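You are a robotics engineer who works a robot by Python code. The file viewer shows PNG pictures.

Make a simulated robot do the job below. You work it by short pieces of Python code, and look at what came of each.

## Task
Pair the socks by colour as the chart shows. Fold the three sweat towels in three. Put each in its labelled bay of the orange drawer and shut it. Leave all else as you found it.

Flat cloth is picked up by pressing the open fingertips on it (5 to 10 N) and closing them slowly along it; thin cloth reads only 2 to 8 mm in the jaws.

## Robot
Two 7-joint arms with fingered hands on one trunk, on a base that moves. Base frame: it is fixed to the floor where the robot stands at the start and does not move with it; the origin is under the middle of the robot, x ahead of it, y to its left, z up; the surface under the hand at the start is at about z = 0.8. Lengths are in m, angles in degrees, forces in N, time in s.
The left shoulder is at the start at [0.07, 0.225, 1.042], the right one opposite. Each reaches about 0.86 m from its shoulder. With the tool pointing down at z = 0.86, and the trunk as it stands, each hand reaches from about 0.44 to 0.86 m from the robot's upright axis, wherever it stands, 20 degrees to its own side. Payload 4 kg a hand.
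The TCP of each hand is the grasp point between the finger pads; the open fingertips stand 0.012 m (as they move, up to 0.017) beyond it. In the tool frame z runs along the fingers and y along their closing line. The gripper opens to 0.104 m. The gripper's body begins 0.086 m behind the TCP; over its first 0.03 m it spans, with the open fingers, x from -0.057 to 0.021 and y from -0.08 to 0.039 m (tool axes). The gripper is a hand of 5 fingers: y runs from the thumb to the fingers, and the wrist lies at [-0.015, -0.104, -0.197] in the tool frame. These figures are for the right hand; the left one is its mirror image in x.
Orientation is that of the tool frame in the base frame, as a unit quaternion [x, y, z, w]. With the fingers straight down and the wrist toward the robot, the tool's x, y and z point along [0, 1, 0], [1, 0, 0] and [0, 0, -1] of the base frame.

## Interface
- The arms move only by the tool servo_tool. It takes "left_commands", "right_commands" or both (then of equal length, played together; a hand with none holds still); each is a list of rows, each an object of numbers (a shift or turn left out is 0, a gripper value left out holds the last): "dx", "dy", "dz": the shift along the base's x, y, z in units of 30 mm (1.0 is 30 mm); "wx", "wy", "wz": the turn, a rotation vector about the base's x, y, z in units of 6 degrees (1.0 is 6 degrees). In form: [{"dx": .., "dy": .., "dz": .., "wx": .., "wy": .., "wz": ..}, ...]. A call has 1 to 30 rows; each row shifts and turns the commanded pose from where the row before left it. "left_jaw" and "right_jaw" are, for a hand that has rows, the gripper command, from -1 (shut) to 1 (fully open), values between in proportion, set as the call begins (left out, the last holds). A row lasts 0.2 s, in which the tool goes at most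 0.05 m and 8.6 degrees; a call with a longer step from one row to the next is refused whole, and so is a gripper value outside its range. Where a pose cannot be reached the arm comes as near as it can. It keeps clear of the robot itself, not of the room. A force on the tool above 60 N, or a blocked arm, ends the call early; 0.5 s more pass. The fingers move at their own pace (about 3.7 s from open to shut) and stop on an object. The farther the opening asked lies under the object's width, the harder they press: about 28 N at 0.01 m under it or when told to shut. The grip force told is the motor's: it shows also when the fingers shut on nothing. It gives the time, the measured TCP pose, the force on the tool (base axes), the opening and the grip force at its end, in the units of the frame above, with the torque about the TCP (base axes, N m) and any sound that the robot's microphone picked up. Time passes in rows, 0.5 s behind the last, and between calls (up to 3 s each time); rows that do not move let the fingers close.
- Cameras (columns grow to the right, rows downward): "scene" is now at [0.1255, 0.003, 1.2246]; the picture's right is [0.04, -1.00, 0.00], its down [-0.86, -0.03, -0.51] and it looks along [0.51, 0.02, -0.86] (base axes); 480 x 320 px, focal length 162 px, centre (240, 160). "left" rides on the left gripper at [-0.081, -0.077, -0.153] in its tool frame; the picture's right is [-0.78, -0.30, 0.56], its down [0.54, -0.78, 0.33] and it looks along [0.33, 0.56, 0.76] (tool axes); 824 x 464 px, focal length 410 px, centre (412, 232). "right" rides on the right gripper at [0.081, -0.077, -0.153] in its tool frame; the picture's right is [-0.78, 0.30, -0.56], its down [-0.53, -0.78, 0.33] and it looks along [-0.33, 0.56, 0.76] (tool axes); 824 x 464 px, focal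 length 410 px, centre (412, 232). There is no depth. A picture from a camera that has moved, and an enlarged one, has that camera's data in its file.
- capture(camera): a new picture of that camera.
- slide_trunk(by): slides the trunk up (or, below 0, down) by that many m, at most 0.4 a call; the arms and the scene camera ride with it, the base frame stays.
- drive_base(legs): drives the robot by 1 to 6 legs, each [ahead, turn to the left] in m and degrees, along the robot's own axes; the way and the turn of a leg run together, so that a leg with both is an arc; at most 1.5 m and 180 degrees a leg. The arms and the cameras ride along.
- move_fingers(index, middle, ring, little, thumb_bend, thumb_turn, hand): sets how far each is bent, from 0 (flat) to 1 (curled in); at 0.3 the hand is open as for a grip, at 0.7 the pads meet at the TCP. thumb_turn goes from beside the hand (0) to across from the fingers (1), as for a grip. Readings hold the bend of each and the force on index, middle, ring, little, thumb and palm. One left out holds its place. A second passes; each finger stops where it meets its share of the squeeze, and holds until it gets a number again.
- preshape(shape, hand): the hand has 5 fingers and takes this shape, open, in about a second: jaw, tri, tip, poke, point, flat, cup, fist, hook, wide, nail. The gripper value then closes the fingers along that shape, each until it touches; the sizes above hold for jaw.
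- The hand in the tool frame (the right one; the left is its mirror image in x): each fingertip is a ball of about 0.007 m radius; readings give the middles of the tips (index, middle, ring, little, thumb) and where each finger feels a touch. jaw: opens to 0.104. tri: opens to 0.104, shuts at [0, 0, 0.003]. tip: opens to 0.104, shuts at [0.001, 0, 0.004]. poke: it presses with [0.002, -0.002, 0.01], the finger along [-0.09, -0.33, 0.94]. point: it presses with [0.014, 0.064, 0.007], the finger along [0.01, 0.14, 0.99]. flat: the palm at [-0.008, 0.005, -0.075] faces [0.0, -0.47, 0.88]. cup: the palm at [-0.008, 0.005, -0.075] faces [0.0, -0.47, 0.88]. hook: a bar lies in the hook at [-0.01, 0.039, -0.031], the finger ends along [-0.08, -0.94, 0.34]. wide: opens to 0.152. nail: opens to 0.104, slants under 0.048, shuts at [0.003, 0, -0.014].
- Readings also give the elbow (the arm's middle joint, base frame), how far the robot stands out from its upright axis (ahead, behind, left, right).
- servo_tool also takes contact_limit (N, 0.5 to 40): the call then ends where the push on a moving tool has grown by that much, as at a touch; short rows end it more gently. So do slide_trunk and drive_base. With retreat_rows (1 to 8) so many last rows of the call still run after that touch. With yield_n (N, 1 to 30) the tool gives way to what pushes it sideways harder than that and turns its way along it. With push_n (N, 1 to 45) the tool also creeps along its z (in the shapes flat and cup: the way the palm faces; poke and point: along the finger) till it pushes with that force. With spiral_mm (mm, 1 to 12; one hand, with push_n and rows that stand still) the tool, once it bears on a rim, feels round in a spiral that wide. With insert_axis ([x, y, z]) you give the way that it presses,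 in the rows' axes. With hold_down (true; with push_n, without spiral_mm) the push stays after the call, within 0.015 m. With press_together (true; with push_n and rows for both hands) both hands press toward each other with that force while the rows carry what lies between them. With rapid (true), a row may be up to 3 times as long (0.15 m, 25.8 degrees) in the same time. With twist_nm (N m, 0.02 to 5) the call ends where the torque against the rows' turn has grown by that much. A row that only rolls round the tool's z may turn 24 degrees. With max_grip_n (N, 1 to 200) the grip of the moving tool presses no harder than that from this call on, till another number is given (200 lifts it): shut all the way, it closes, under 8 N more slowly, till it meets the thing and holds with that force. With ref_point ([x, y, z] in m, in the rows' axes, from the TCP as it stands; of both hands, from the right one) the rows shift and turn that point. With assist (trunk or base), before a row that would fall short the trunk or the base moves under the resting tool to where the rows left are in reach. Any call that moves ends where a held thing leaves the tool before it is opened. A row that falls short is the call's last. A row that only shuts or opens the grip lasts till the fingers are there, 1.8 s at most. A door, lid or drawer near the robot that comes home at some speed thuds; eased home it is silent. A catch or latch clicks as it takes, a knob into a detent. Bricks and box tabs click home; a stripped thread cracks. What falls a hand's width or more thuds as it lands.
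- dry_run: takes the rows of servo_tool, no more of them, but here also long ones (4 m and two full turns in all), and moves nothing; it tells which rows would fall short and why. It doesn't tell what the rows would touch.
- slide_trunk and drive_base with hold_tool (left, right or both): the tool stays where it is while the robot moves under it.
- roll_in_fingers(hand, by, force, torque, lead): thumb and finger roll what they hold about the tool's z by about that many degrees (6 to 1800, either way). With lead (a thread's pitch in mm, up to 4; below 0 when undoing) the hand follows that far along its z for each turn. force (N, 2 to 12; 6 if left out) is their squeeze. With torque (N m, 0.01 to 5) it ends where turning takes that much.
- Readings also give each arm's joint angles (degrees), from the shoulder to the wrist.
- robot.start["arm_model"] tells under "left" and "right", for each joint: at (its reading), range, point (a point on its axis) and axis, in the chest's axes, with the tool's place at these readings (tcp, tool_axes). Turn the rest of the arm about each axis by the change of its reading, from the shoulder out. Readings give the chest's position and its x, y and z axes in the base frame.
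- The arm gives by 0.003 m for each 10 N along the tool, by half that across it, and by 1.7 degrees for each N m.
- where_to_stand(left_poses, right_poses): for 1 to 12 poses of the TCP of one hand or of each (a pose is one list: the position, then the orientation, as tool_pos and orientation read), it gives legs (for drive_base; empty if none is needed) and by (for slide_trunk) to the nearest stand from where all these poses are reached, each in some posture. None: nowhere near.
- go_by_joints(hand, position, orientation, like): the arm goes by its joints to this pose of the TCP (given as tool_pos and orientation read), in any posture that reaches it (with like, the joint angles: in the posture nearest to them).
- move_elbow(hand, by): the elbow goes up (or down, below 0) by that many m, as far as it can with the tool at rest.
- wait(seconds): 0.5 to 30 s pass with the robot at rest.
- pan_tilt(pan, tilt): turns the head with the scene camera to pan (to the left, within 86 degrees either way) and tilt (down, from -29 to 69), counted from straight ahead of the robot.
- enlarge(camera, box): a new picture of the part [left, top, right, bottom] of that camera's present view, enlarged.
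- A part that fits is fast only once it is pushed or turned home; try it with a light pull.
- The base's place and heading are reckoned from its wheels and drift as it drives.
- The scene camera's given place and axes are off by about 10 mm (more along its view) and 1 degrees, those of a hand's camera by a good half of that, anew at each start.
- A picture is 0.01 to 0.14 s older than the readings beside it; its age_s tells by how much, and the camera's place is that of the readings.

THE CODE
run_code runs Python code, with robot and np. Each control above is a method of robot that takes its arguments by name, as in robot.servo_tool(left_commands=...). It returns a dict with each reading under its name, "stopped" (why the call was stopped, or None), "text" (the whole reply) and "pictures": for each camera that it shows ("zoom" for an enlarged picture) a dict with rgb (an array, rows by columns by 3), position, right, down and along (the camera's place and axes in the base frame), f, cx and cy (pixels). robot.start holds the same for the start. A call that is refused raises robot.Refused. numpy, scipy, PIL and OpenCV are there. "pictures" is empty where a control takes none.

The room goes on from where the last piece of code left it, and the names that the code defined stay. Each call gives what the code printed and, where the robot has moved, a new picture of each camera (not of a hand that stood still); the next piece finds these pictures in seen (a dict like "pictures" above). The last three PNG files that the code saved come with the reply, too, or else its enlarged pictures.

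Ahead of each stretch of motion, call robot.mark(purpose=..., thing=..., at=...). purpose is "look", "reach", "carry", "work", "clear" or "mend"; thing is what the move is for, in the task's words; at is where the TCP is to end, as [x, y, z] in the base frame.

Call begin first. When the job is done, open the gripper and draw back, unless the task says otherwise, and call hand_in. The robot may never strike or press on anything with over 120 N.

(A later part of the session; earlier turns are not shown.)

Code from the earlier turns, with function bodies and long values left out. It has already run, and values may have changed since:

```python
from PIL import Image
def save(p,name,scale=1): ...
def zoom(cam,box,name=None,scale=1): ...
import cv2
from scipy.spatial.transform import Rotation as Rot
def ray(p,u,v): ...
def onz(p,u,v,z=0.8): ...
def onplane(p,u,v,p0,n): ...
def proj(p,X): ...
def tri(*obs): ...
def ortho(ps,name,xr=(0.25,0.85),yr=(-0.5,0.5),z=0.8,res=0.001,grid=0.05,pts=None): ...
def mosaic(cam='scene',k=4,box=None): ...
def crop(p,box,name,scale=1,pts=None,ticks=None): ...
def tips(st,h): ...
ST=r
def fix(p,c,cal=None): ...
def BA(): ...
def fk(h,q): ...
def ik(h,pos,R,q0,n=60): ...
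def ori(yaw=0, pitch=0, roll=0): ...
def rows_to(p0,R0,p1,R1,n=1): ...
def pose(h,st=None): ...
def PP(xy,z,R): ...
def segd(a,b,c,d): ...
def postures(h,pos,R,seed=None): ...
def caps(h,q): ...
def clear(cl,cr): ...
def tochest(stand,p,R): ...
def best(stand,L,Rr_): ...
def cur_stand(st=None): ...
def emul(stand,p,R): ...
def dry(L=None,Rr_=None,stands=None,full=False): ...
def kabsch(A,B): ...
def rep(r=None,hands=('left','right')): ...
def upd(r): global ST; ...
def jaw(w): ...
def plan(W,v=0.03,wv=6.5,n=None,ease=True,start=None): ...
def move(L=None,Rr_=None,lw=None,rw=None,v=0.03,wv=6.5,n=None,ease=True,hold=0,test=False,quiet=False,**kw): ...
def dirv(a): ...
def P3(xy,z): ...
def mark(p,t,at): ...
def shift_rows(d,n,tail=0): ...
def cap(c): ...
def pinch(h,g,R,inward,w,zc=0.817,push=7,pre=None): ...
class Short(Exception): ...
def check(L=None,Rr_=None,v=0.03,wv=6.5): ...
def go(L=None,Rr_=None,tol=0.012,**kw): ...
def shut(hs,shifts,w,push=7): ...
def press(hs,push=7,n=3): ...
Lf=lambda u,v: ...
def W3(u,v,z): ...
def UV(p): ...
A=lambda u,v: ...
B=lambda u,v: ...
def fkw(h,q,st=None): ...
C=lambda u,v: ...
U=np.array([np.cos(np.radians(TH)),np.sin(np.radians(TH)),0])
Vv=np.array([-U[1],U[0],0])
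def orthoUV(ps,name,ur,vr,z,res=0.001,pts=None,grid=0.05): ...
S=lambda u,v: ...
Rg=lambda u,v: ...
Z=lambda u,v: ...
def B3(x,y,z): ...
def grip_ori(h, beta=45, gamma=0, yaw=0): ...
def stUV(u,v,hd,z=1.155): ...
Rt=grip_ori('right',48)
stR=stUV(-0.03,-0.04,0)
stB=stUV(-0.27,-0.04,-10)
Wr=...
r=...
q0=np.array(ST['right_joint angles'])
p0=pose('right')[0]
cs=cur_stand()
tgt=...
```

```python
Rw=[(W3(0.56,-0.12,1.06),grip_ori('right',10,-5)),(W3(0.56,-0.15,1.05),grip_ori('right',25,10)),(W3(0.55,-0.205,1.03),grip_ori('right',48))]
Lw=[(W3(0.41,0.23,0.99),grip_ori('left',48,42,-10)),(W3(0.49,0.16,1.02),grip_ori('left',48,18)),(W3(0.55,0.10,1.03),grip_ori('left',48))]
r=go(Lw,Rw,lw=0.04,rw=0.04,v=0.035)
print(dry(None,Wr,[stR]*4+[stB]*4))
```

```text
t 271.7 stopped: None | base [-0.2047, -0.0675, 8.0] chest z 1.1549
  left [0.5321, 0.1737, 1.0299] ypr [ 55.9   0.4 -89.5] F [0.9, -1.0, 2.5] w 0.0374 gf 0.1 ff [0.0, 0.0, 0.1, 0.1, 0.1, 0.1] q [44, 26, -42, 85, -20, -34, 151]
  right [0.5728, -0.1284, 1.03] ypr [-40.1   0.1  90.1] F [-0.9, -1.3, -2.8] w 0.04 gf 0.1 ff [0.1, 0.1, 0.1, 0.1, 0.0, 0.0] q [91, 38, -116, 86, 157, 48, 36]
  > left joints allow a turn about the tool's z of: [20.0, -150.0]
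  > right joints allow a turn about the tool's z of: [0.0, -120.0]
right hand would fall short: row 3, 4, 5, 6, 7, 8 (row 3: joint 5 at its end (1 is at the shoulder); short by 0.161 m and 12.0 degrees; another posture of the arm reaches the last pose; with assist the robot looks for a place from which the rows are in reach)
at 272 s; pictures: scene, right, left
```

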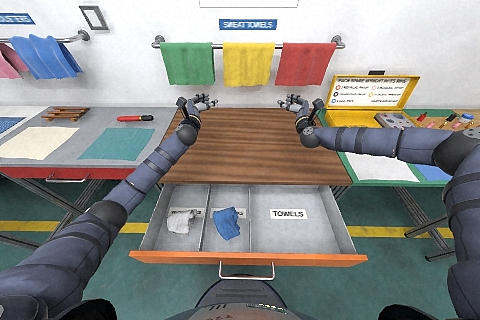

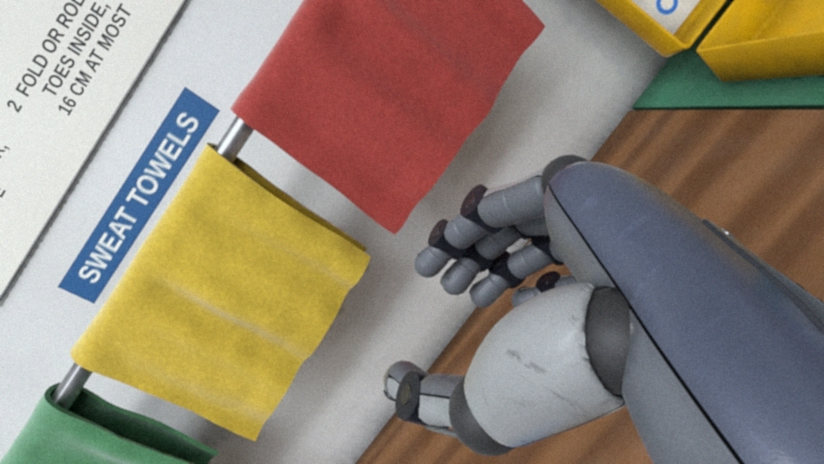

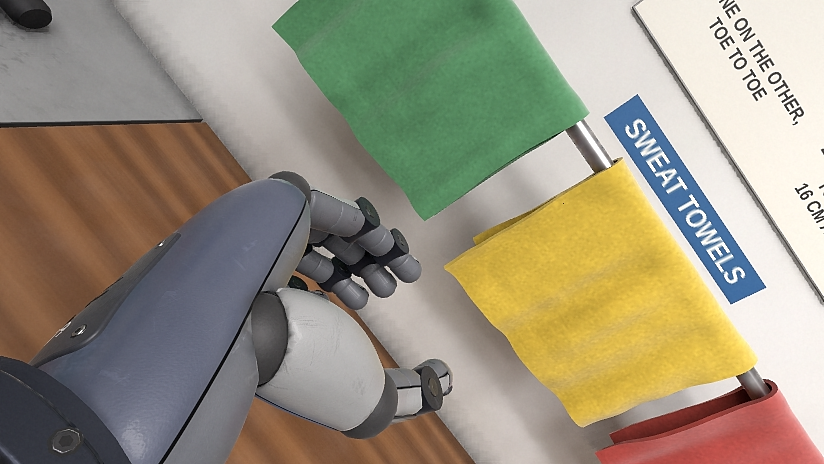

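```python
q0=np.array(ST['right_joint angles']); p0=pose('right')[0]; res=[]
def dseg(F,a,b):
    e=b-a; t=np.clip((F-a)@e/(e@e),0,1); return np.linalg.norm(F-(a+t[:,None]*e),axis=1).max()
for v in (-0.2,-0.14,-0.08):
 for z in (1.04,1.1,1.16):
  for gm in (-25,-12,0):
   for be in (20,32,44):
    tgt=W3(0.56,v,z)
    for q in postures('right',*tochest(cur_stand(),tgt,grip_ori('right',be,gm)),seed=[40,30,-20,80,20,-30,30]):
        if q[5]>-3 or q[4]>75 or q[6]>150: continue
        F=np.array([fkw('right',q0+(q-q0)*s)[0] for s in np.linspace(0,1,9)])
        res.append((dseg(F,p0,tgt),v,z,gm,be,q.round(),F[:,2].min()))
res.sort(key=lambda a:a[0])
for a in res[:14]: print(np.round(a[0],3),*a[1:6],np.round(a[6],3))
```

```text
0.065 -0.08 1.16 -12 20 [ 66.  25. -53.  71.  48.  -5.  94.] 1.031
0.066 -0.08 1.16 -12 20 [ 62.  22. -46.  71.  62.  -9.  74.] 1.031
0.068 -0.14 1.16 0 20 [ 70.  34. -55.  74.  71. -16.  85.] 1.031
0.076 -0.08 1.1 0 20 [ 63.  26. -54.  72.  49. -13. 100.] 1.031
0.079 -0.08 1.04 0 20 [ 59.  25. -57.  68.  51.  -5.  96.] 1.031
0.08 -0.14 1.16 0 20 [ 66.  31. -47.  74.  70. -20.  80.] 1.031
0.086 -0.08 1.04 0 20 [ 55.  22. -47.  68.  64. -10.  75.] 1.031
0.088 -0.08 1.1 0 20 [ 59.  22. -45.  72.  55. -17.  87.] 1.031
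0.089 -0.08 1.16 0 20 [ 65.  23. -45.  73.  53. -23.  92.] 1.031
0.091 -0.08 1.16 -12 20 [ 57.  16. -32.  71.  67. -17.  57.] 1.031
0.111 -0.14 1.1 0 20 [ 54.  24. -32.  72.  72. -24.  63.] 1.031
0.114 -0.14 1.16 0 20 [ 59.  24. -31.  74.  66. -29.  72.] 1.031
0.119 -0.08 1.04 0 20 [ 49.  15. -32.  68.  66. -19.  59.] 1.031
0.12 -0.08 1.1 0 20 [ 53.  15. -30.  72.  56. -25.  72.] 1.031
at 272 s; pictures: none, as the robot has not moved
```

```python
mark('mend','right wrist posture for the yellow towel',W3(0.56,-0.08,1.10))
tgt=W3(0.56,-0.08,1.10); R_=grip_ori('right',20,0)
r=upd(robot.go_by_joints(hand='right',position=[float(a) for a in tgt],orientation=[float(a) for a in R_.as_quat()],like=[60,23,-47,72,53,-16,90])); rep(r,('right',))
W=[(W3(0.55,-0.205,1.03),grip_ori('right',48))]
print(dry(None,W+Wr,[cs]+[stR]*4+[stB]*4))
```

```text
t 273.1 stopped: None | base [-0.2047, -0.0675, 8.0] chest z 1.1553
  right [0.5662, -0.0027, 1.0988] ypr [-12.1   0.2  89.8] F [-2.0, -1.3, -1.0] w 0.04 gf 0.0 ff [0.1, 0.0, 0.0, 0.0, 0.0, 0.1] q [86, 31, -96, 72, 131, 12, 49]
right hand would fall short: row 4, 5, 6, 7, 8, 9 (row 4: joint 5 at its end (1 is at the shoulder); short by 0.16 m and 12.0 degrees; another posture of the arm reaches the last pose; with assist the robot looks for a place from which the rows are in reach)
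at 273 s; pictures: scene, right
```

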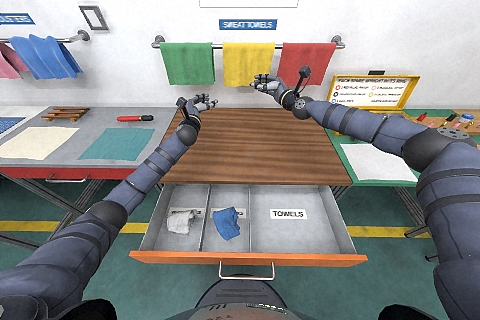

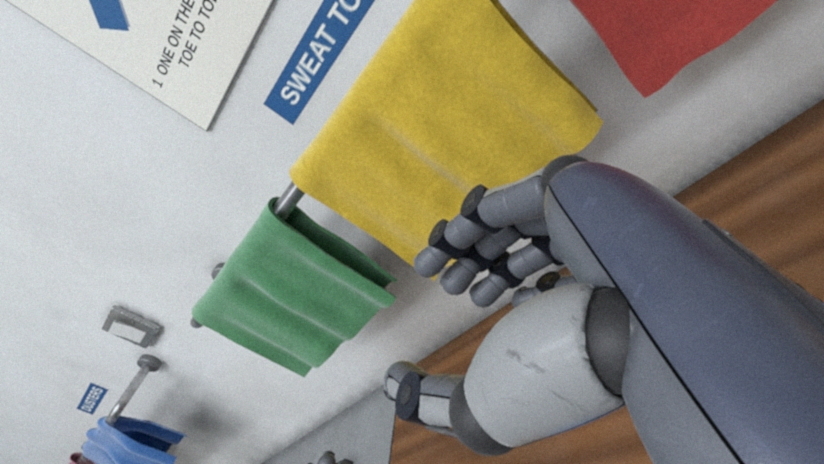

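```python
q0=np.array(ST['right_joint angles'])
def jrows(qs,ns):
    p,R=pose('right'); pm,Rm,_=fkw('right',qs[0]); off=p-pm; rows=[]
    for a,b,n in zip(qs[:-1],qs[1:],ns):
        for s in np.linspace(0,1,n+1)[1:]:
            p1,R1,_=fkw('right',a+(b-a)*s); p1=p1+off
            rows+=rows_to(p,R,p1,R1); p,R=p1,R1
    return rows,p,R
qe=[q for q in postures('right',*tochest(cur_stand(),W3(0.55,-0.205,1.03),grip_ori('right',48)),seed=[40,30,-20,80,20,-30,30])]
print([q.round().tolist() for q in qe])
qa=q0+[-6,0,6,0,0,-34,0]; qb=np.array([60,25,-52,76,60,-22,92.]); qc=qe[3]
rows,p,R=jrows([q0,qa,qb,qc],[6,6,7])
print([UV(fkw('right',q)[0]).round(2) for q in (qa,qb,qc)], max(np.linalg.norm([r_['dx'],r_['dy'],r_['dz']])*0.03 for r_ in rows), max(np.linalg.norm([r_['wx'],r_['wy'],r_['wz']])*6 for r_ in rows))
test=[]
for (p1,R1),st in zip(Wr,[stR]*4+[stB]*4):
    p1,R1=emul(st,p1,R1); test+=rows_to(p,R,p1,R1); p,R=p1,R1
print(robot.dry_run(right_commands=rows+test)['text'][:250])
```

```text
[[33.0, -12.0, 14.0, 86.0, 18.0, -32.0, 57.0], [32.0, -6.0, 6.0, 86.0, 14.0, -30.0, 69.0], [32.0, 2.0, -3.0, 86.0, 7.0, -28.0, 88.0], [34.0, 13.0, -16.0, 86.0, -3.0, -28.0, 112.0], [41.0, 27.0, -36.0, 86.0, -16.0, -30.0, 145.0], [52.0, 36.0, -57.0, 86.0, -22.0, -35.0, 170.0]]
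[array([ 0.47, -0.03,  1.  ]), array([ 0.53, -0.05,  1.07]), array([ 0.55, -0.21,  1.03])] 0.04041223880363604 6.714136104060399
right hand would fall short: row 25 (row 25: joint 4 at its end (1 is at the shoulder); short by 0.008 m and 1.0 degrees; another posture of the arm reaches the last pose; with assist the robot looks for a place from which the rows are in reach)
righ
at 273 s; pictures: scene
```

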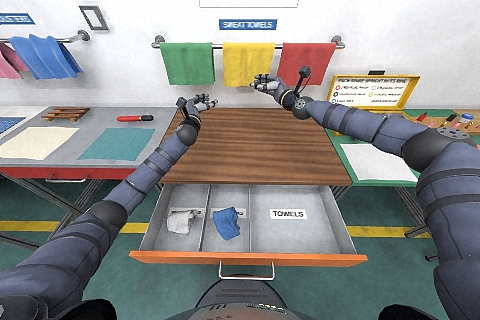

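```python
r=upd(robot.servo_tool(right_commands=rows[:6])); rep(r,('right',))
if r['right_joint angles'][5]<-8:
    r=upd(robot.servo_tool(right_commands=rows[6:])); rep(r,('right',))
    print(dry(None,Wr,[stR]*4+[stB]*4))
```

```text
t 274.8 stopped: None | base [-0.2047, -0.0675, 8.0] chest z 1.1553
  right [0.4738, 0.0336, 0.9973] ypr [  8.7 -21.7  78. ] F [-1.8, -0.8, 1.1] w 0.04 gf 0.0 ff [0.0, 0.0, 0.0, 0.0, 0.1, 0.0] q [81, 31, -91, 72, 132, -21, 49]
  > right joints allow a turn about the tool's z of: [70.0, -80.0]
t 278.0 stopped: None | base [-0.2047, -0.0675, 8.0] chest z 1.1566
  right [0.5731, -0.1308, 1.0312] ypr [-40.5  -0.2  89.9] F [-0.3, -1.2, -3.2] w 0.04 gf 0.1 ff [0.1, 0.1, 0.1, 0.1, 0.0, 0.0] q [92, 38, -119, 86, 158, 49, 37]
  > right joints allow a turn about the tool's z of: [0.0, -130.0]
right hand would fall short: row 3, 4, 5, 6, 7, 8 (row 3: joint 5 at its end (1 is at the shoulder); short by 0.154 m and 12.0 degrees; another posture of the arm reaches the last pose; with assist the robot looks for a place from which the rows are in reach)
at 278 s; pictures: scene, right
```

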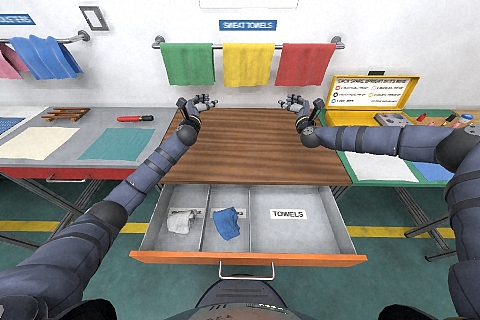

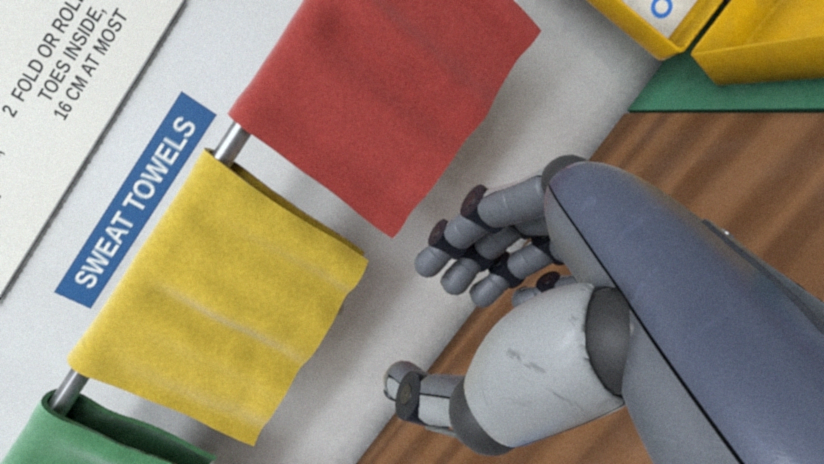

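```python
def simrows(h,q,rows,st=None):
    st=st or cur_stand(); q=np.array(q,float); p,R,_=fkw(h,q,st); out=[]
    for r_ in rows:
        for k in range(4):
            p=p+0.03/4*np.array([r_.get(a,0) for a in ('dx','dy','dz')]); R=Rot.from_rotvec(np.radians(6/4*np.array([r_.get(a,0) for a in ('wx','wy','wz')])))*R
            q,e=ik(h,*tochest(st,p,R),q,8)
        out.append(q.round())
    return out
print('replay',simrows('right',[81,31,-91,72,132,-21,49],rows[6:])[-1])
q0=np.array(ST['right_joint angles']); qa=np.array([81,31,-91,72,132,-21,49.])
rowsA,pa,Ra=jrows([q0,qa],[11]); print('to qa',[q[[4,5]].tolist() for q in simrows('right',q0,rowsA)])
fam=[]; q=qa.copy(); tp=tochest(cur_stand(),*fkw('right',qa)[:2])
for i in range(14):
    q[0]-=4; q[2]+=7; q,e=ik('right',*tp,q); fam.append(q.copy())
for q in [qa]+fam[1::2]:
    p,R,P=fkw('right',q); rr=plan({'right':[(W3(0.55,-0.205,1.03),grip_ori('right',48))]},start={'right':(p,R)})['right']
    print(q.round(),'elbow z',P[3][2].round(3),'->',simrows('right',q,rr)[-1])
```

```text
replay [  95.   36. -123.   86.  158.   50.   40.]
to qa [[156.0, 43.0], [153.0, 37.0], [150.0, 31.0], [146.0, 25.0], [142.0, 19.0], [138.0, 13.0], [134.0, 5.0], [132.0, -2.0], [132.0, -9.0], [132.0, -15.0], [133.0, -21.0]]
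[ 81.  31. -91.  72. 132. -21.  49.] elbow z 1.111 -> [  99.   33. -132.   86.  159.   52.   47.]
[ 79.  31. -87.  72. 126. -23.  53.] elbow z 1.1 -> [ 102.   31. -137.   86.  160.   53.   51.]
[ 76.  31. -82.  72. 120. -25.  56.] elbow z 1.088 -> [ 105.   28. -142.   86.  161.   54.   55.]
[ 73.  30. -77.  72. 113. -27.  59.] elbow z 1.074 -> [ 39.  24. -31.  86. -14. -29. 139.]
[ 69.  29. -70.  72. 106. -31.  61.] elbow z 1.058 -> [ 38.  22. -28.  86. -12. -29. 134.]
[ 65.  28. -63.  72. 100. -34.  63.] elbow z 1.04 -> [ 36.  19. -24.  86.  -9. -28. 127.]
[ 62.  26. -55.  72.  94. -39.  64.] elbow z 1.022 -> [ 35.  16. -20.  86.  -6. -28. 120.]
[ 58.  23. -48.  72.  88. -43.  64.] elbow z 1.004 -> [ 34.  13. -16.  86.  -3. -27. 112.]
at 278 s; pictures: none, as the robot has not moved
```

```python
r=upd(robot.servo_tool(right_commands=rowsA)); rep(r,('right',))
assert r['right_joint angles'][5]<-8
r=upd(robot.move_elbow(hand='right',by=-0.11)); rep(r,('right',))
W=[(W3(0.55,-0.205,1.03),grip_ori('right',48))]
qn=simrows('right',r['right_joint angles'],plan({'right':W})['right'])[-1]; print(qn)
assert qn[5]<0
r=go(None,W)
print(dry(None,Wr,[stR]*4+[stB]*4))
```

```text
t 280.6 stopped: None | base [-0.2047, -0.0675, 8.0] chest z 1.1536
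  right [0.4757, 0.0363, 1.0057] ypr [  9.1 -21.1  78.9] F [-1.9, -0.9, 1.3] w 0.04 gf 0.0 ff [0.0, 0.0, 0.1, 0.0, 0.0, 0.0] q [80, 31, -90, 72, 131, -21, 49]
  > right joints allow a turn about the tool's z of: [70.0, -80.0]
t 282.0 stopped: None | base [-0.2047, -0.0675, 8.0] chest z 1.1555
  right [0.4758, 0.0364, 1.0054] ypr [  9.1 -21.1  78.9] F [-1.9, -1.1, 0.4] w 0.04 gf 0.1 ff [0.1, 0.0, 0.1, 0.1, 0.1, 0.1] q [57, 23, -46, 72, 87, -44, 64]
[ 34.  13. -15.  86.  -3. -28. 111.]
t 284.6 stopped: None | base [-0.2047, -0.0675, 8.0] chest z 1.1555
  right [0.5724, -0.1285, 1.0304] ypr [-40.2   0.3  89.8] F [-2.1, -0.4, -3.1] w 0.04 gf 0.0 ff [0.0, 0.0, 0.0, 0.1, 0.0, 0.0] q [34, 12, -15, 86, -3, -28, 110]
  > right joints allow a turn about the tool's z of: [180.0, -130.0]
every row is in reach
at 285 s; pictures: scene
```

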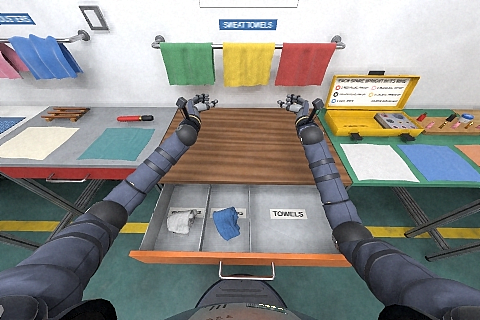

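```python
Y1=dict(s=fix(mosaic('scene',6,box=[150,30,345,100]),'scene'),l=fix(mosaic('left',3),'left'),r=fix(mosaic('right',3),'right'))
print(ST['left_elbow'],ST['right_elbow'])
print('Y left corner',[UV(tri((Y1['l'],444*3,266*3),(Y1['r'],257*3,441*3))[0])],'right',[UV(tri((Y1['l'],580*3,427*3),(Y1['r'],368*3,259*3))[0])])
mark('reach','yellow towel',W3(0.775,-0.152,1.015))
r=upd(robot.drive_base(legs=[[0.14,0]])); rep()
print(UV([*cur_stand()[:2],0]),UV(r['left_tool_pos']),UV(r['right_tool_pos']))
```

```text
[0.035, 0.325, 0.948] [0.099, -0.319, 0.898]
Y left corner [array([0.7735, 0.0657, 0.9814])] right [array([ 0.7769, -0.1615,  0.9974])]
t 286.5 stopped: None | base [-0.0652, -0.0529, 8.0] chest z 1.1556
  left [0.6709, 0.1913, 1.031] ypr [ 55.8   0.4 -89.7] F [0.2, -0.6, 2.0] w 0.0374 gf 0.1 ff [0.1, 0.0, 0.0, 0.0, 0.0, 0.0] q [44, 26, -42, 85, -20, -34, 151]
  right [0.7109, -0.1107, 1.0313] ypr [-40.3   0.3  89.8] F [-1.1, -1.6, -1.6] w 0.04 gf 0.2 ff [0.0, 0.0, 0.1, 0.0, 0.0, 0.1] q [34, 12, -15, 86, -3, -28, 110]
[-0.0718 -0.0436  0.    ] [0.6907 0.0985 1.031 ] [ 0.6893 -0.2062  1.0313]
at 287 s; pictures: scene, right, left, 676_zoom.png, 677_zoom.png, 678_zoom.png
```

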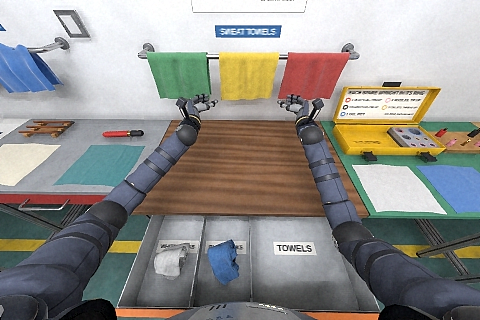

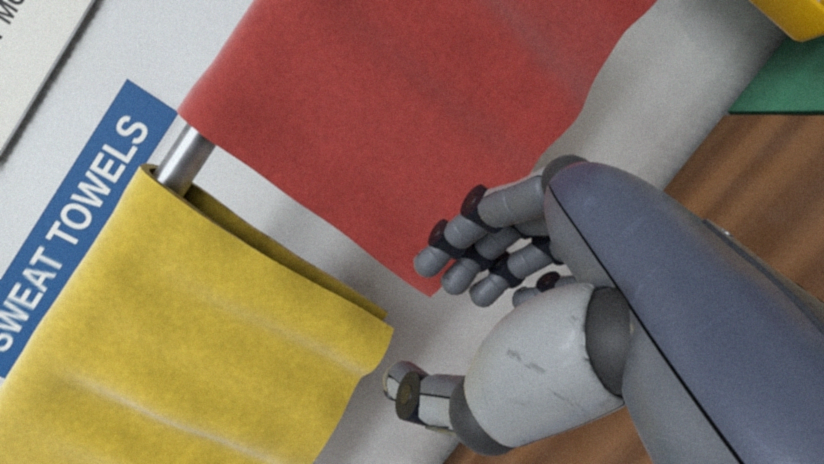

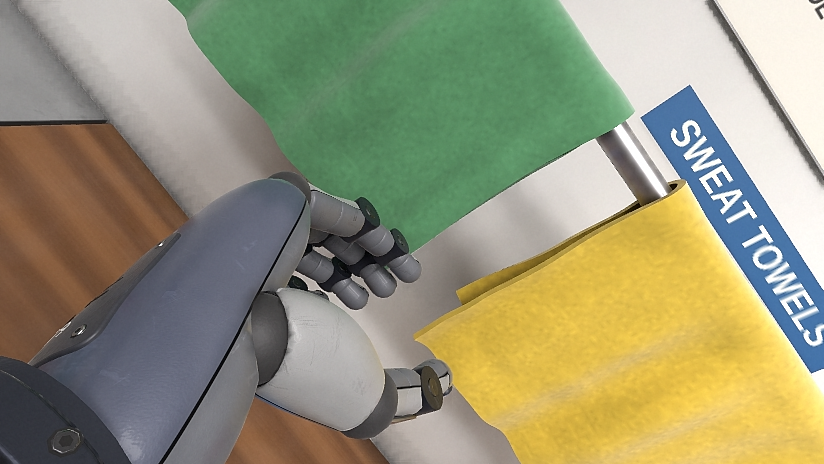

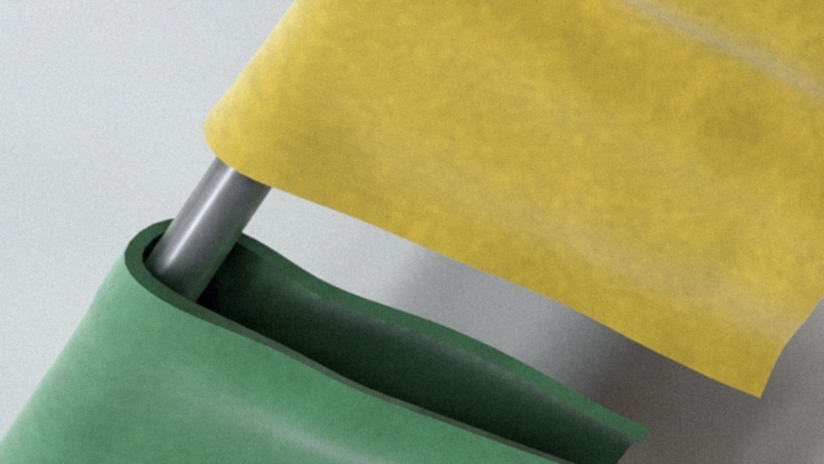

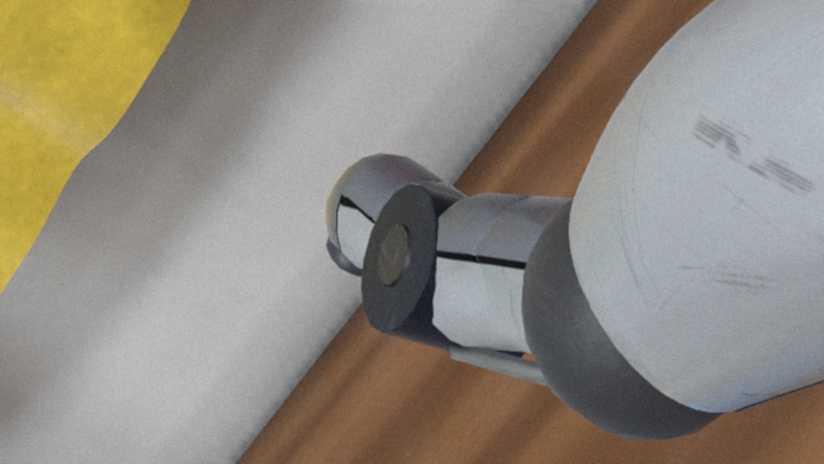

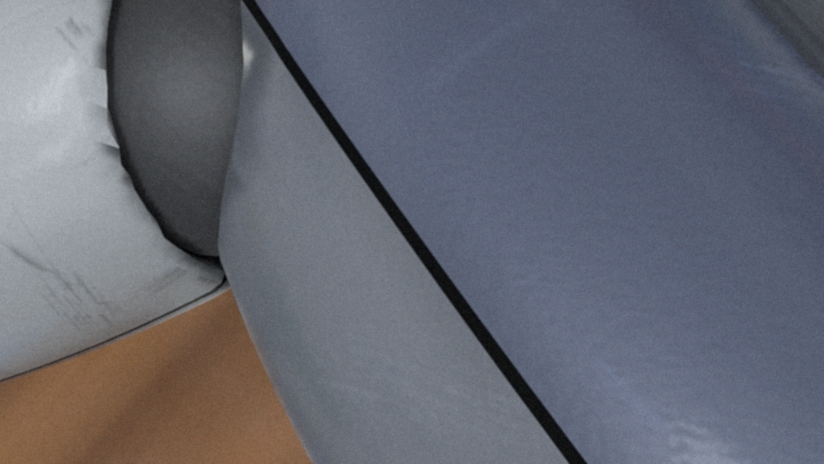

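```python
Y2=dict(s=fix(mosaic('scene',6,box=[140,40,355,110]),'scene'),l=fix(mosaic('left',3,box=[380,230,560,420]),'left'),r=fix(mosaic('right',3,box=[280,230,450,420]),'right'))
def panel(items,name):
    ims=[]
    for p,c,half,sc in items:
        box=[int(c[0]-half),int(c[1]-half),int(c[0]+half),int(c[1]+half)]
        H,W=p['rgb'].shape[:2]; im=np.zeros((2*half,2*half,3),np.uint8)
        x0,y0=max(0,box[0]),max(0,box[1]); x1,y1=min(W,box[2]),min(H,box[3])
        if x1>x0 and y1>y0: im[y0-box[1]:y1-box[1],x0-box[0]:x1-box[0]]=p['rgb'][y0:y1,x0:x1]
        im=cv2.resize(im,(400,400),interpolation=cv2.INTER_CUBIC); im=np.clip((im/255.)**0.85*255,0,255).astype(np.uint8); im[:,:2]=0; ims.append(im)
    Image.fromarray(np.hstack(ims)).save(name)
    return [(lambda u,v,p=p,c=c,half=half,i=i:(p,int(c[0]-half)+(u-400*i)*half/200,int(c[1]-half)+v*half/200)) for i,(p,c,half,sc) in enumerate(items)]
def look(X,views,name,size=0.045):
    items=[]
    for p in views:
        dep=(X-p['position'])@p['along']; items.append((p,proj(p,X),max(10,int(size*p['f']/dep)),1))
    return panel(items,name)
XL=W3(0.7735,0.0657,0.995); XR=W3(0.777,-0.1615,1.005)
fl=look(XL,[Y2['l'],Y1['l'],Y1['r'],Y2['s']],'a.png'); fr=look(XR,[Y2['r'],Y1['r'],Y1['l'],Y2['s']],'b.png')
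```

```text
at 287 s; pictures: a.png, b.png
```

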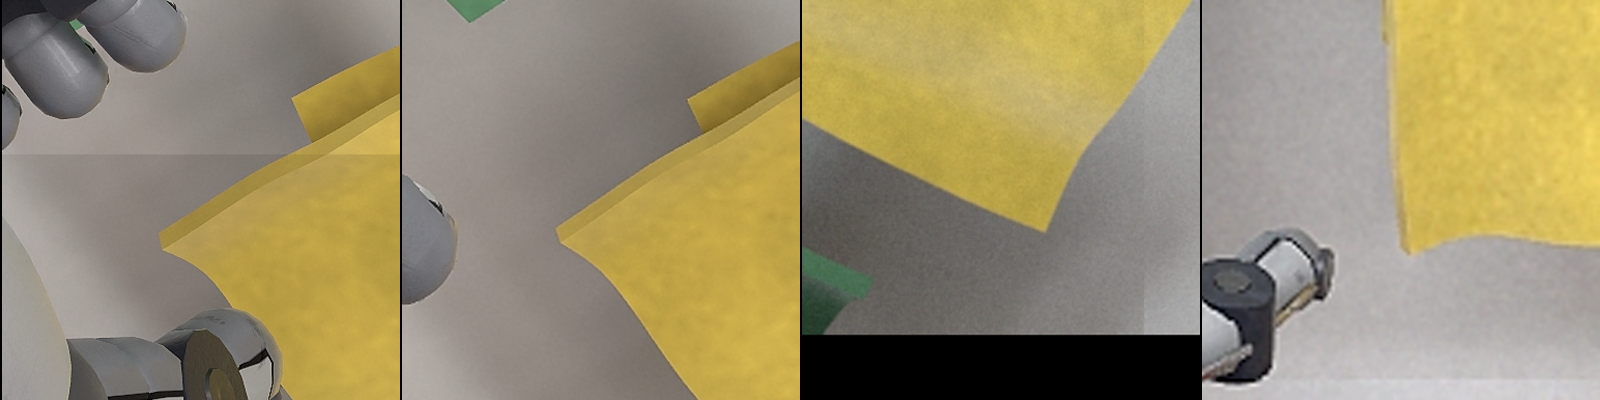

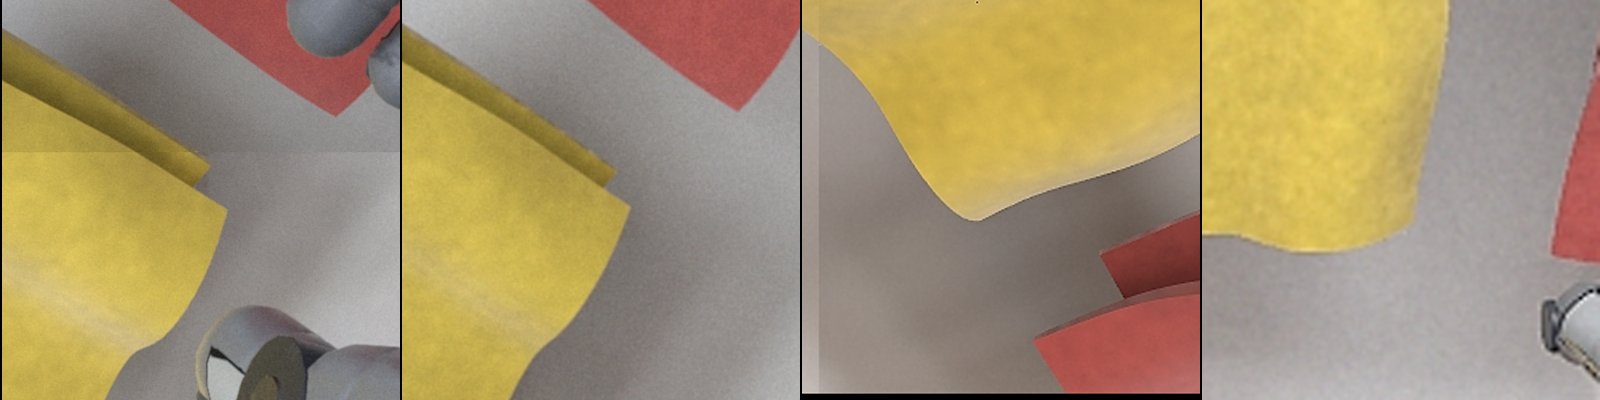

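```python
def T(fs,*uv):
    X,e=tri(*[fs[int(u//400)](u,v) for u,v in uv]); return UV(X).round(4).tolist(),np.round(e,4).tolist()
print('L front',T(fl,(162,249),(560,241),(1046,232),(1410,254)),T(fl,(162,249),(560,241)),T(fl,(162,249),(1410,254)))
print('L back',T(fl,(292,98),(688,99)),T(fl,(292,98),(688,99),(1385,40)))
print('R front',T(fr,(227,211),(630,208)),T(fr,(227,211),(630,208),(1413,222)))
print('R back',T(fr,(210,166),(616,173)))
print('R bulge',T(fr,(160,340),(560,338),(975,220),(1320,253)))
print('red L front',T(fr,(337,116),(739,111),(1035,341),(1552,255)))
print(ST['left_fingertips'])
```

```text
L front ([0.7674, 0.0637, 0.9842], [0.0012, 0.0008, 0.0001, 0.0015]) ([0.7619, 0.065, 0.9858], [0.0005, 0.0005]) ([0.7653, 0.0636, 0.9856], [0.0012, 0.0012])
L back ([0.7872, 0.0711, 1.022], [0.0004, 0.0004]) ([0.7969, 0.069, 1.0198], [0.0012, 0.0006, 0.0012])
R front ([0.7728, -0.1644, 0.9999], [0.0004, 0.0004]) ([0.7742, -0.1642, 1.0], [0.0007, 0.0008, 0.0012])
R back ([0.7889, -0.1661, 1.0028], [0.0004, 0.0004])
R bulge ([0.7485, -0.1405, 1.0054], [0.0015, 0.0033, 0.0008, 0.0015])
red L front ([0.7753, -0.1959, 0.9923], [0.0011, 0.0005, 0.0004, 0.0013])
[[-0.0056, 0.0262, 0.0043], [0.0109, 0.0272, 0.0038], [0.0268, 0.0278, 0.0009], [0.0429, 0.029, -0.0118], [0.0004, -0.0279, 0.0024]]
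at 287 s; pictures: none, as the robot has not moved
```

```python
GL=grip_ori('left',48); GR=grip_ori('right',48)
def tcp_for_tip(h,tip,R,w):
    return tip-R.apply([0.006 if h=='right' else -0.006,0.0075+w/2,0.004])
eL=tcp_for_tip('left',W3(0.782,0.080,1.010),GL,0.06); eR=tcp_for_tip('right',W3(0.782,-0.179,1.026),GR,0.06)
print(UV(eL),UV(eR))
print(check([(eL-0.03*U,GL),(eL,GL),(eL-0.03*Vv,GL)],[(eR-0.03*U,GR),(eR,GR),(eR+0.03*Vv,GR)]))
r=go([(eL-0.035*U+0.004*Vv,GL),(eL,GL)],[(eR-0.035*U-0.004*Vv,GR),(eR,GR)],lw=0.06,rw=0.06,v=0.016)
print(UV(tips(ST,'left')[0]),UV(tips(ST,'right')[0]))
Y3=dict(s=fix(mosaic('scene',6,box=[190,70,310,120]),'scene'),l=fix(mosaic('left',2),'left'),r=fix(mosaic('right',2),'right'))
a=crop(Y3['l'],[640,360,1140,860],None,1.4); b=crop(Y3['r'],[560,360,1060,860],None,1.4); Image.fromarray(np.hstack([a,b])).save('a.png')
crop(Y3['s'],[1160,440,1820,700],'b.png',2);
```

```text
[0.7539 0.0548 1.004 ] [ 0.7539 -0.1538  1.02  ]
(True, 'every row is in reach')
t 288.6 stopped: None | base [-0.0652, -0.0529, 8.0] chest z 1.1552
  left [0.7403, 0.1564, 1.0031] ypr [ 55.6  -0.  -89.9] F [0.3, -1.7, 3.7] w 0.0614 gf 0.1 ff [0.0, 0.1, 0.0, 0.0, 0.0, 0.1] q [48, 8, -31, 62, -31, -21, 148]
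  right [0.7691, -0.05, 1.0195] ypr [-40.2  -0.1  90.1] F [-1.9, -1.9, -1.9] w 0.0596 gf 0.1 ff [0.0, 0.1, 0.1, 0.1, 0.0, 0.1] q [44, 1, -12, 64, -11, -18, 110]
  > left joints allow a turn about the tool's z of: [10.0, -120.0]
  > right joints allow a turn about the tool's z of: [120.0, -70.0]
[0.7826 0.0789 1.0083] [ 0.7822 -0.1788  1.0255]
at 289 s; pictures: scene, right, left, a.png, b.png
```

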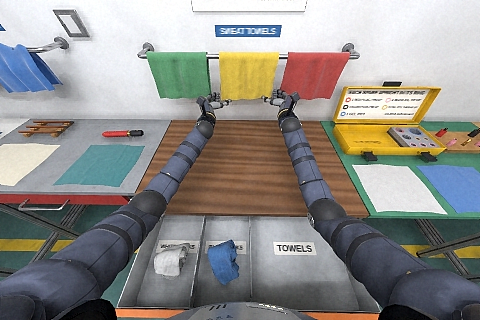

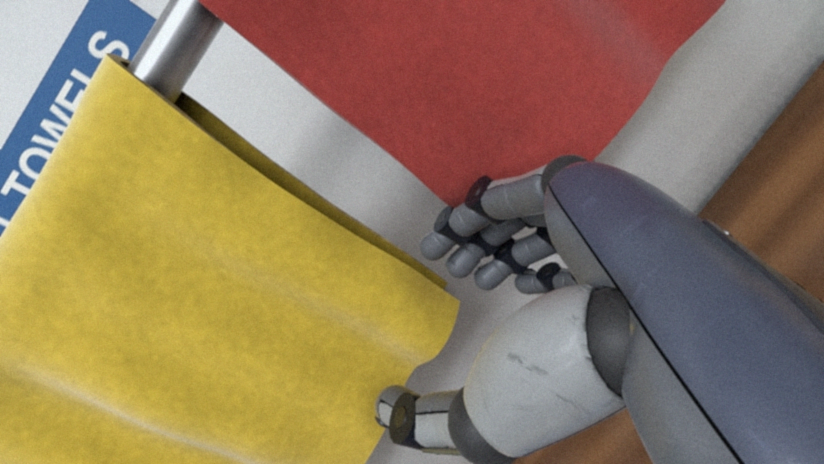

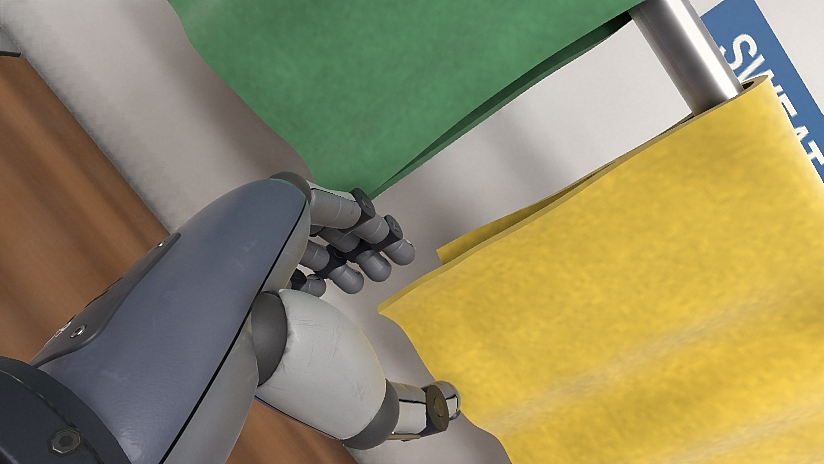

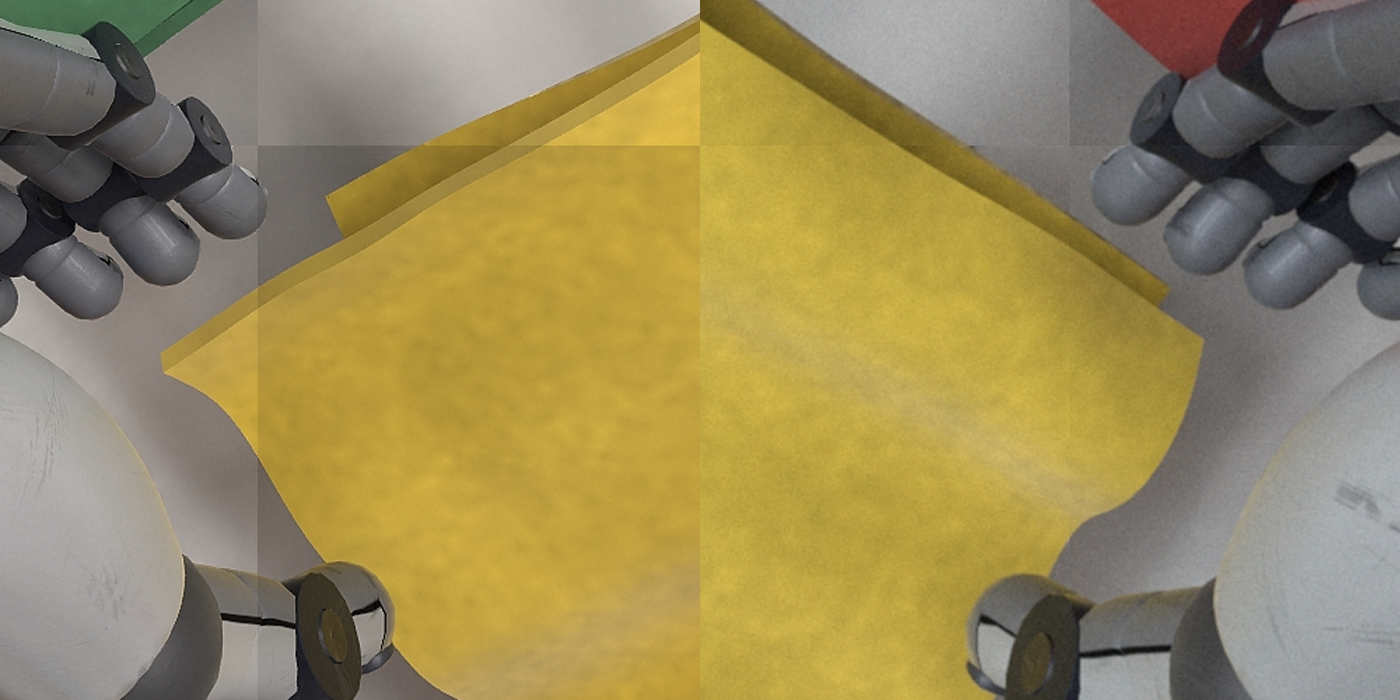

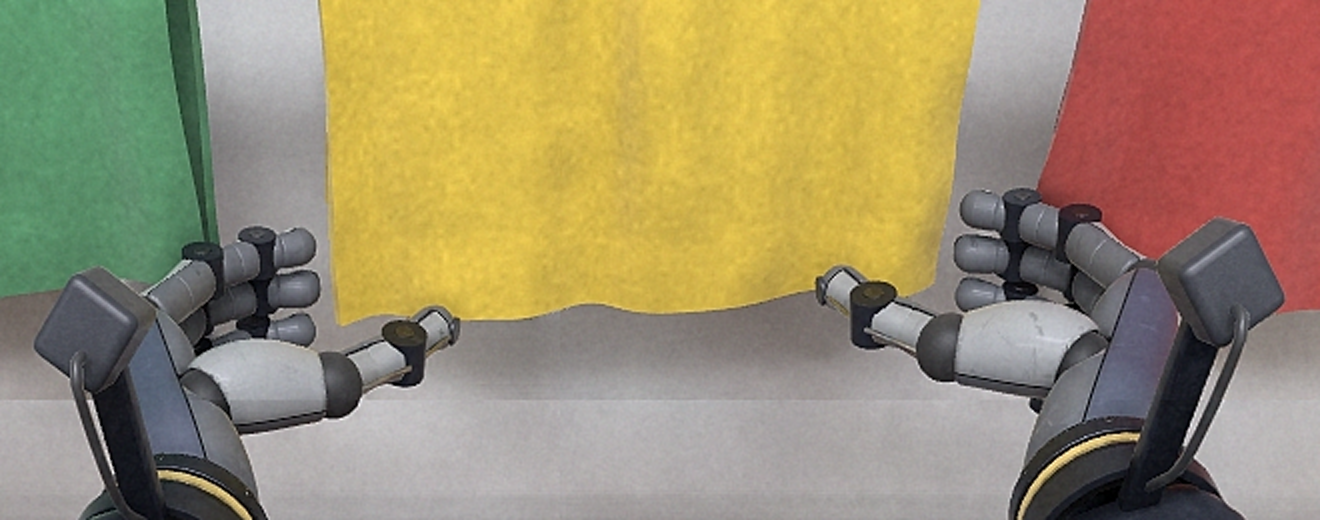

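```python
def TT(*o):
    X,e=tri(*o); return UV(X).round(4).tolist(),np.round(e,4).tolist()
l3=lambda u,v:(Y3['l'],640+u/1.4,360+v/1.4); r3=lambda u,v:(Y3['r'],560+(u-700)/1.4,360+v/1.4); s3=lambda u,v:(Y3['s'],1160+u/2,440+v/2)
print('Lf',TT(l3(163,372),fl[0](162,249),fl[1](560,241)),TT(l3(163,372),s3(341,326)))
print('Lb',TT(l3(326,196),fl[0](292,98),fl[1](688,99)))
print('Rf',TT(r3(1203,340),fr[0](227,211),fr[1](630,208)),TT(r3(1203,340),s3(934,284)))
print('Rb',TT(r3(1168,291),fr[0](210,166),fr[1](616,173)))
print('tipR',UV(tips(ST,'right')[0]),TT(r3(1128,188),s3(980,210)),'tipL',UV(tips(ST,'left')[0]),TT(l3(230,203),s3(297,247)))
```

```text
Lf ([0.7637, 0.064, 0.9849], [0.001, 0.0001, 0.001]) ([0.7615, 0.0634, 0.9874], [0.0012, 0.0012])
Lb ([0.7922, 0.0694, 1.0204], [0.0009, 0.0001, 0.001])
Rf ([0.775, -0.1635, 0.9991], [0.0004, 0.0003, 0.0007]) ([0.7709, -0.1638, 1.002], [0.0005, 0.0005])
Rb ([0.7923, -0.1649, 1.0015], [0.0007, 0.0002, 0.0008])
tipR [ 0.7822 -0.1788  1.0255] ([0.7773, -0.1779, 1.0277], [0.0006, 0.0006]) tipL [0.7826 0.0789 1.0083] ([0.7806, 0.0797, 1.0094], [0.0013, 0.0013])
at 289 s; pictures: none, as the robot has not moved
```

```python
r=go([(eL-0.008*Vv-0.002*U,GL),(eL-0.03*Vv-0.003*U,GL)],[(eR+0.003*Vv+0.003*U,GR),(eR+0.028*Vv+0.002*U,GR)],v=0.008)
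def both(name,box_l=(640,360,1140,860),box_r=(560,360,1060,860)):
    l=fix(mosaic('left',2),'left'); r_=fix(mosaic('right',2),'right')
    Image.fromarray(np.hstack([crop(l,box_l,None,1.4),crop(r_,box_r,None,1.4)])).save(name); return l,r_
both('a.png'); zoom('scene',[190,60,310,140],'b.png',2);
```

```text
t 290.2 stopped: None | base [-0.0652, -0.0529, 8.0] chest z 1.1557
  left [0.7406, 0.1268, 1.0043] ypr [ 55.7  -0.1 -90. ] F [1.4, 0.0, 2.9] w 0.0614 gf 0.0 ff [0.0, 0.0, 0.0, 0.0, 0.1, 0.1] q [47, 5, -32, 61, -35, -23, 149]
  right [0.766, -0.0219, 1.0201] ypr [-40.3   0.3  89.8] F [-0.5, -1.6, -2.5] w 0.0596 gf 0.1 ff [0.0, 0.1, 0.0, 0.0, 0.0, 0.0] q [45, -1, -15, 63, -20, -19, 118]
  > left joints allow a turn about the tool's z of: [10.0, -120.0]
  > right joints allow a turn about the tool's z of: [120.0, -60.0]
at 290 s; pictures: scene, right, left, a.png, b.png
```

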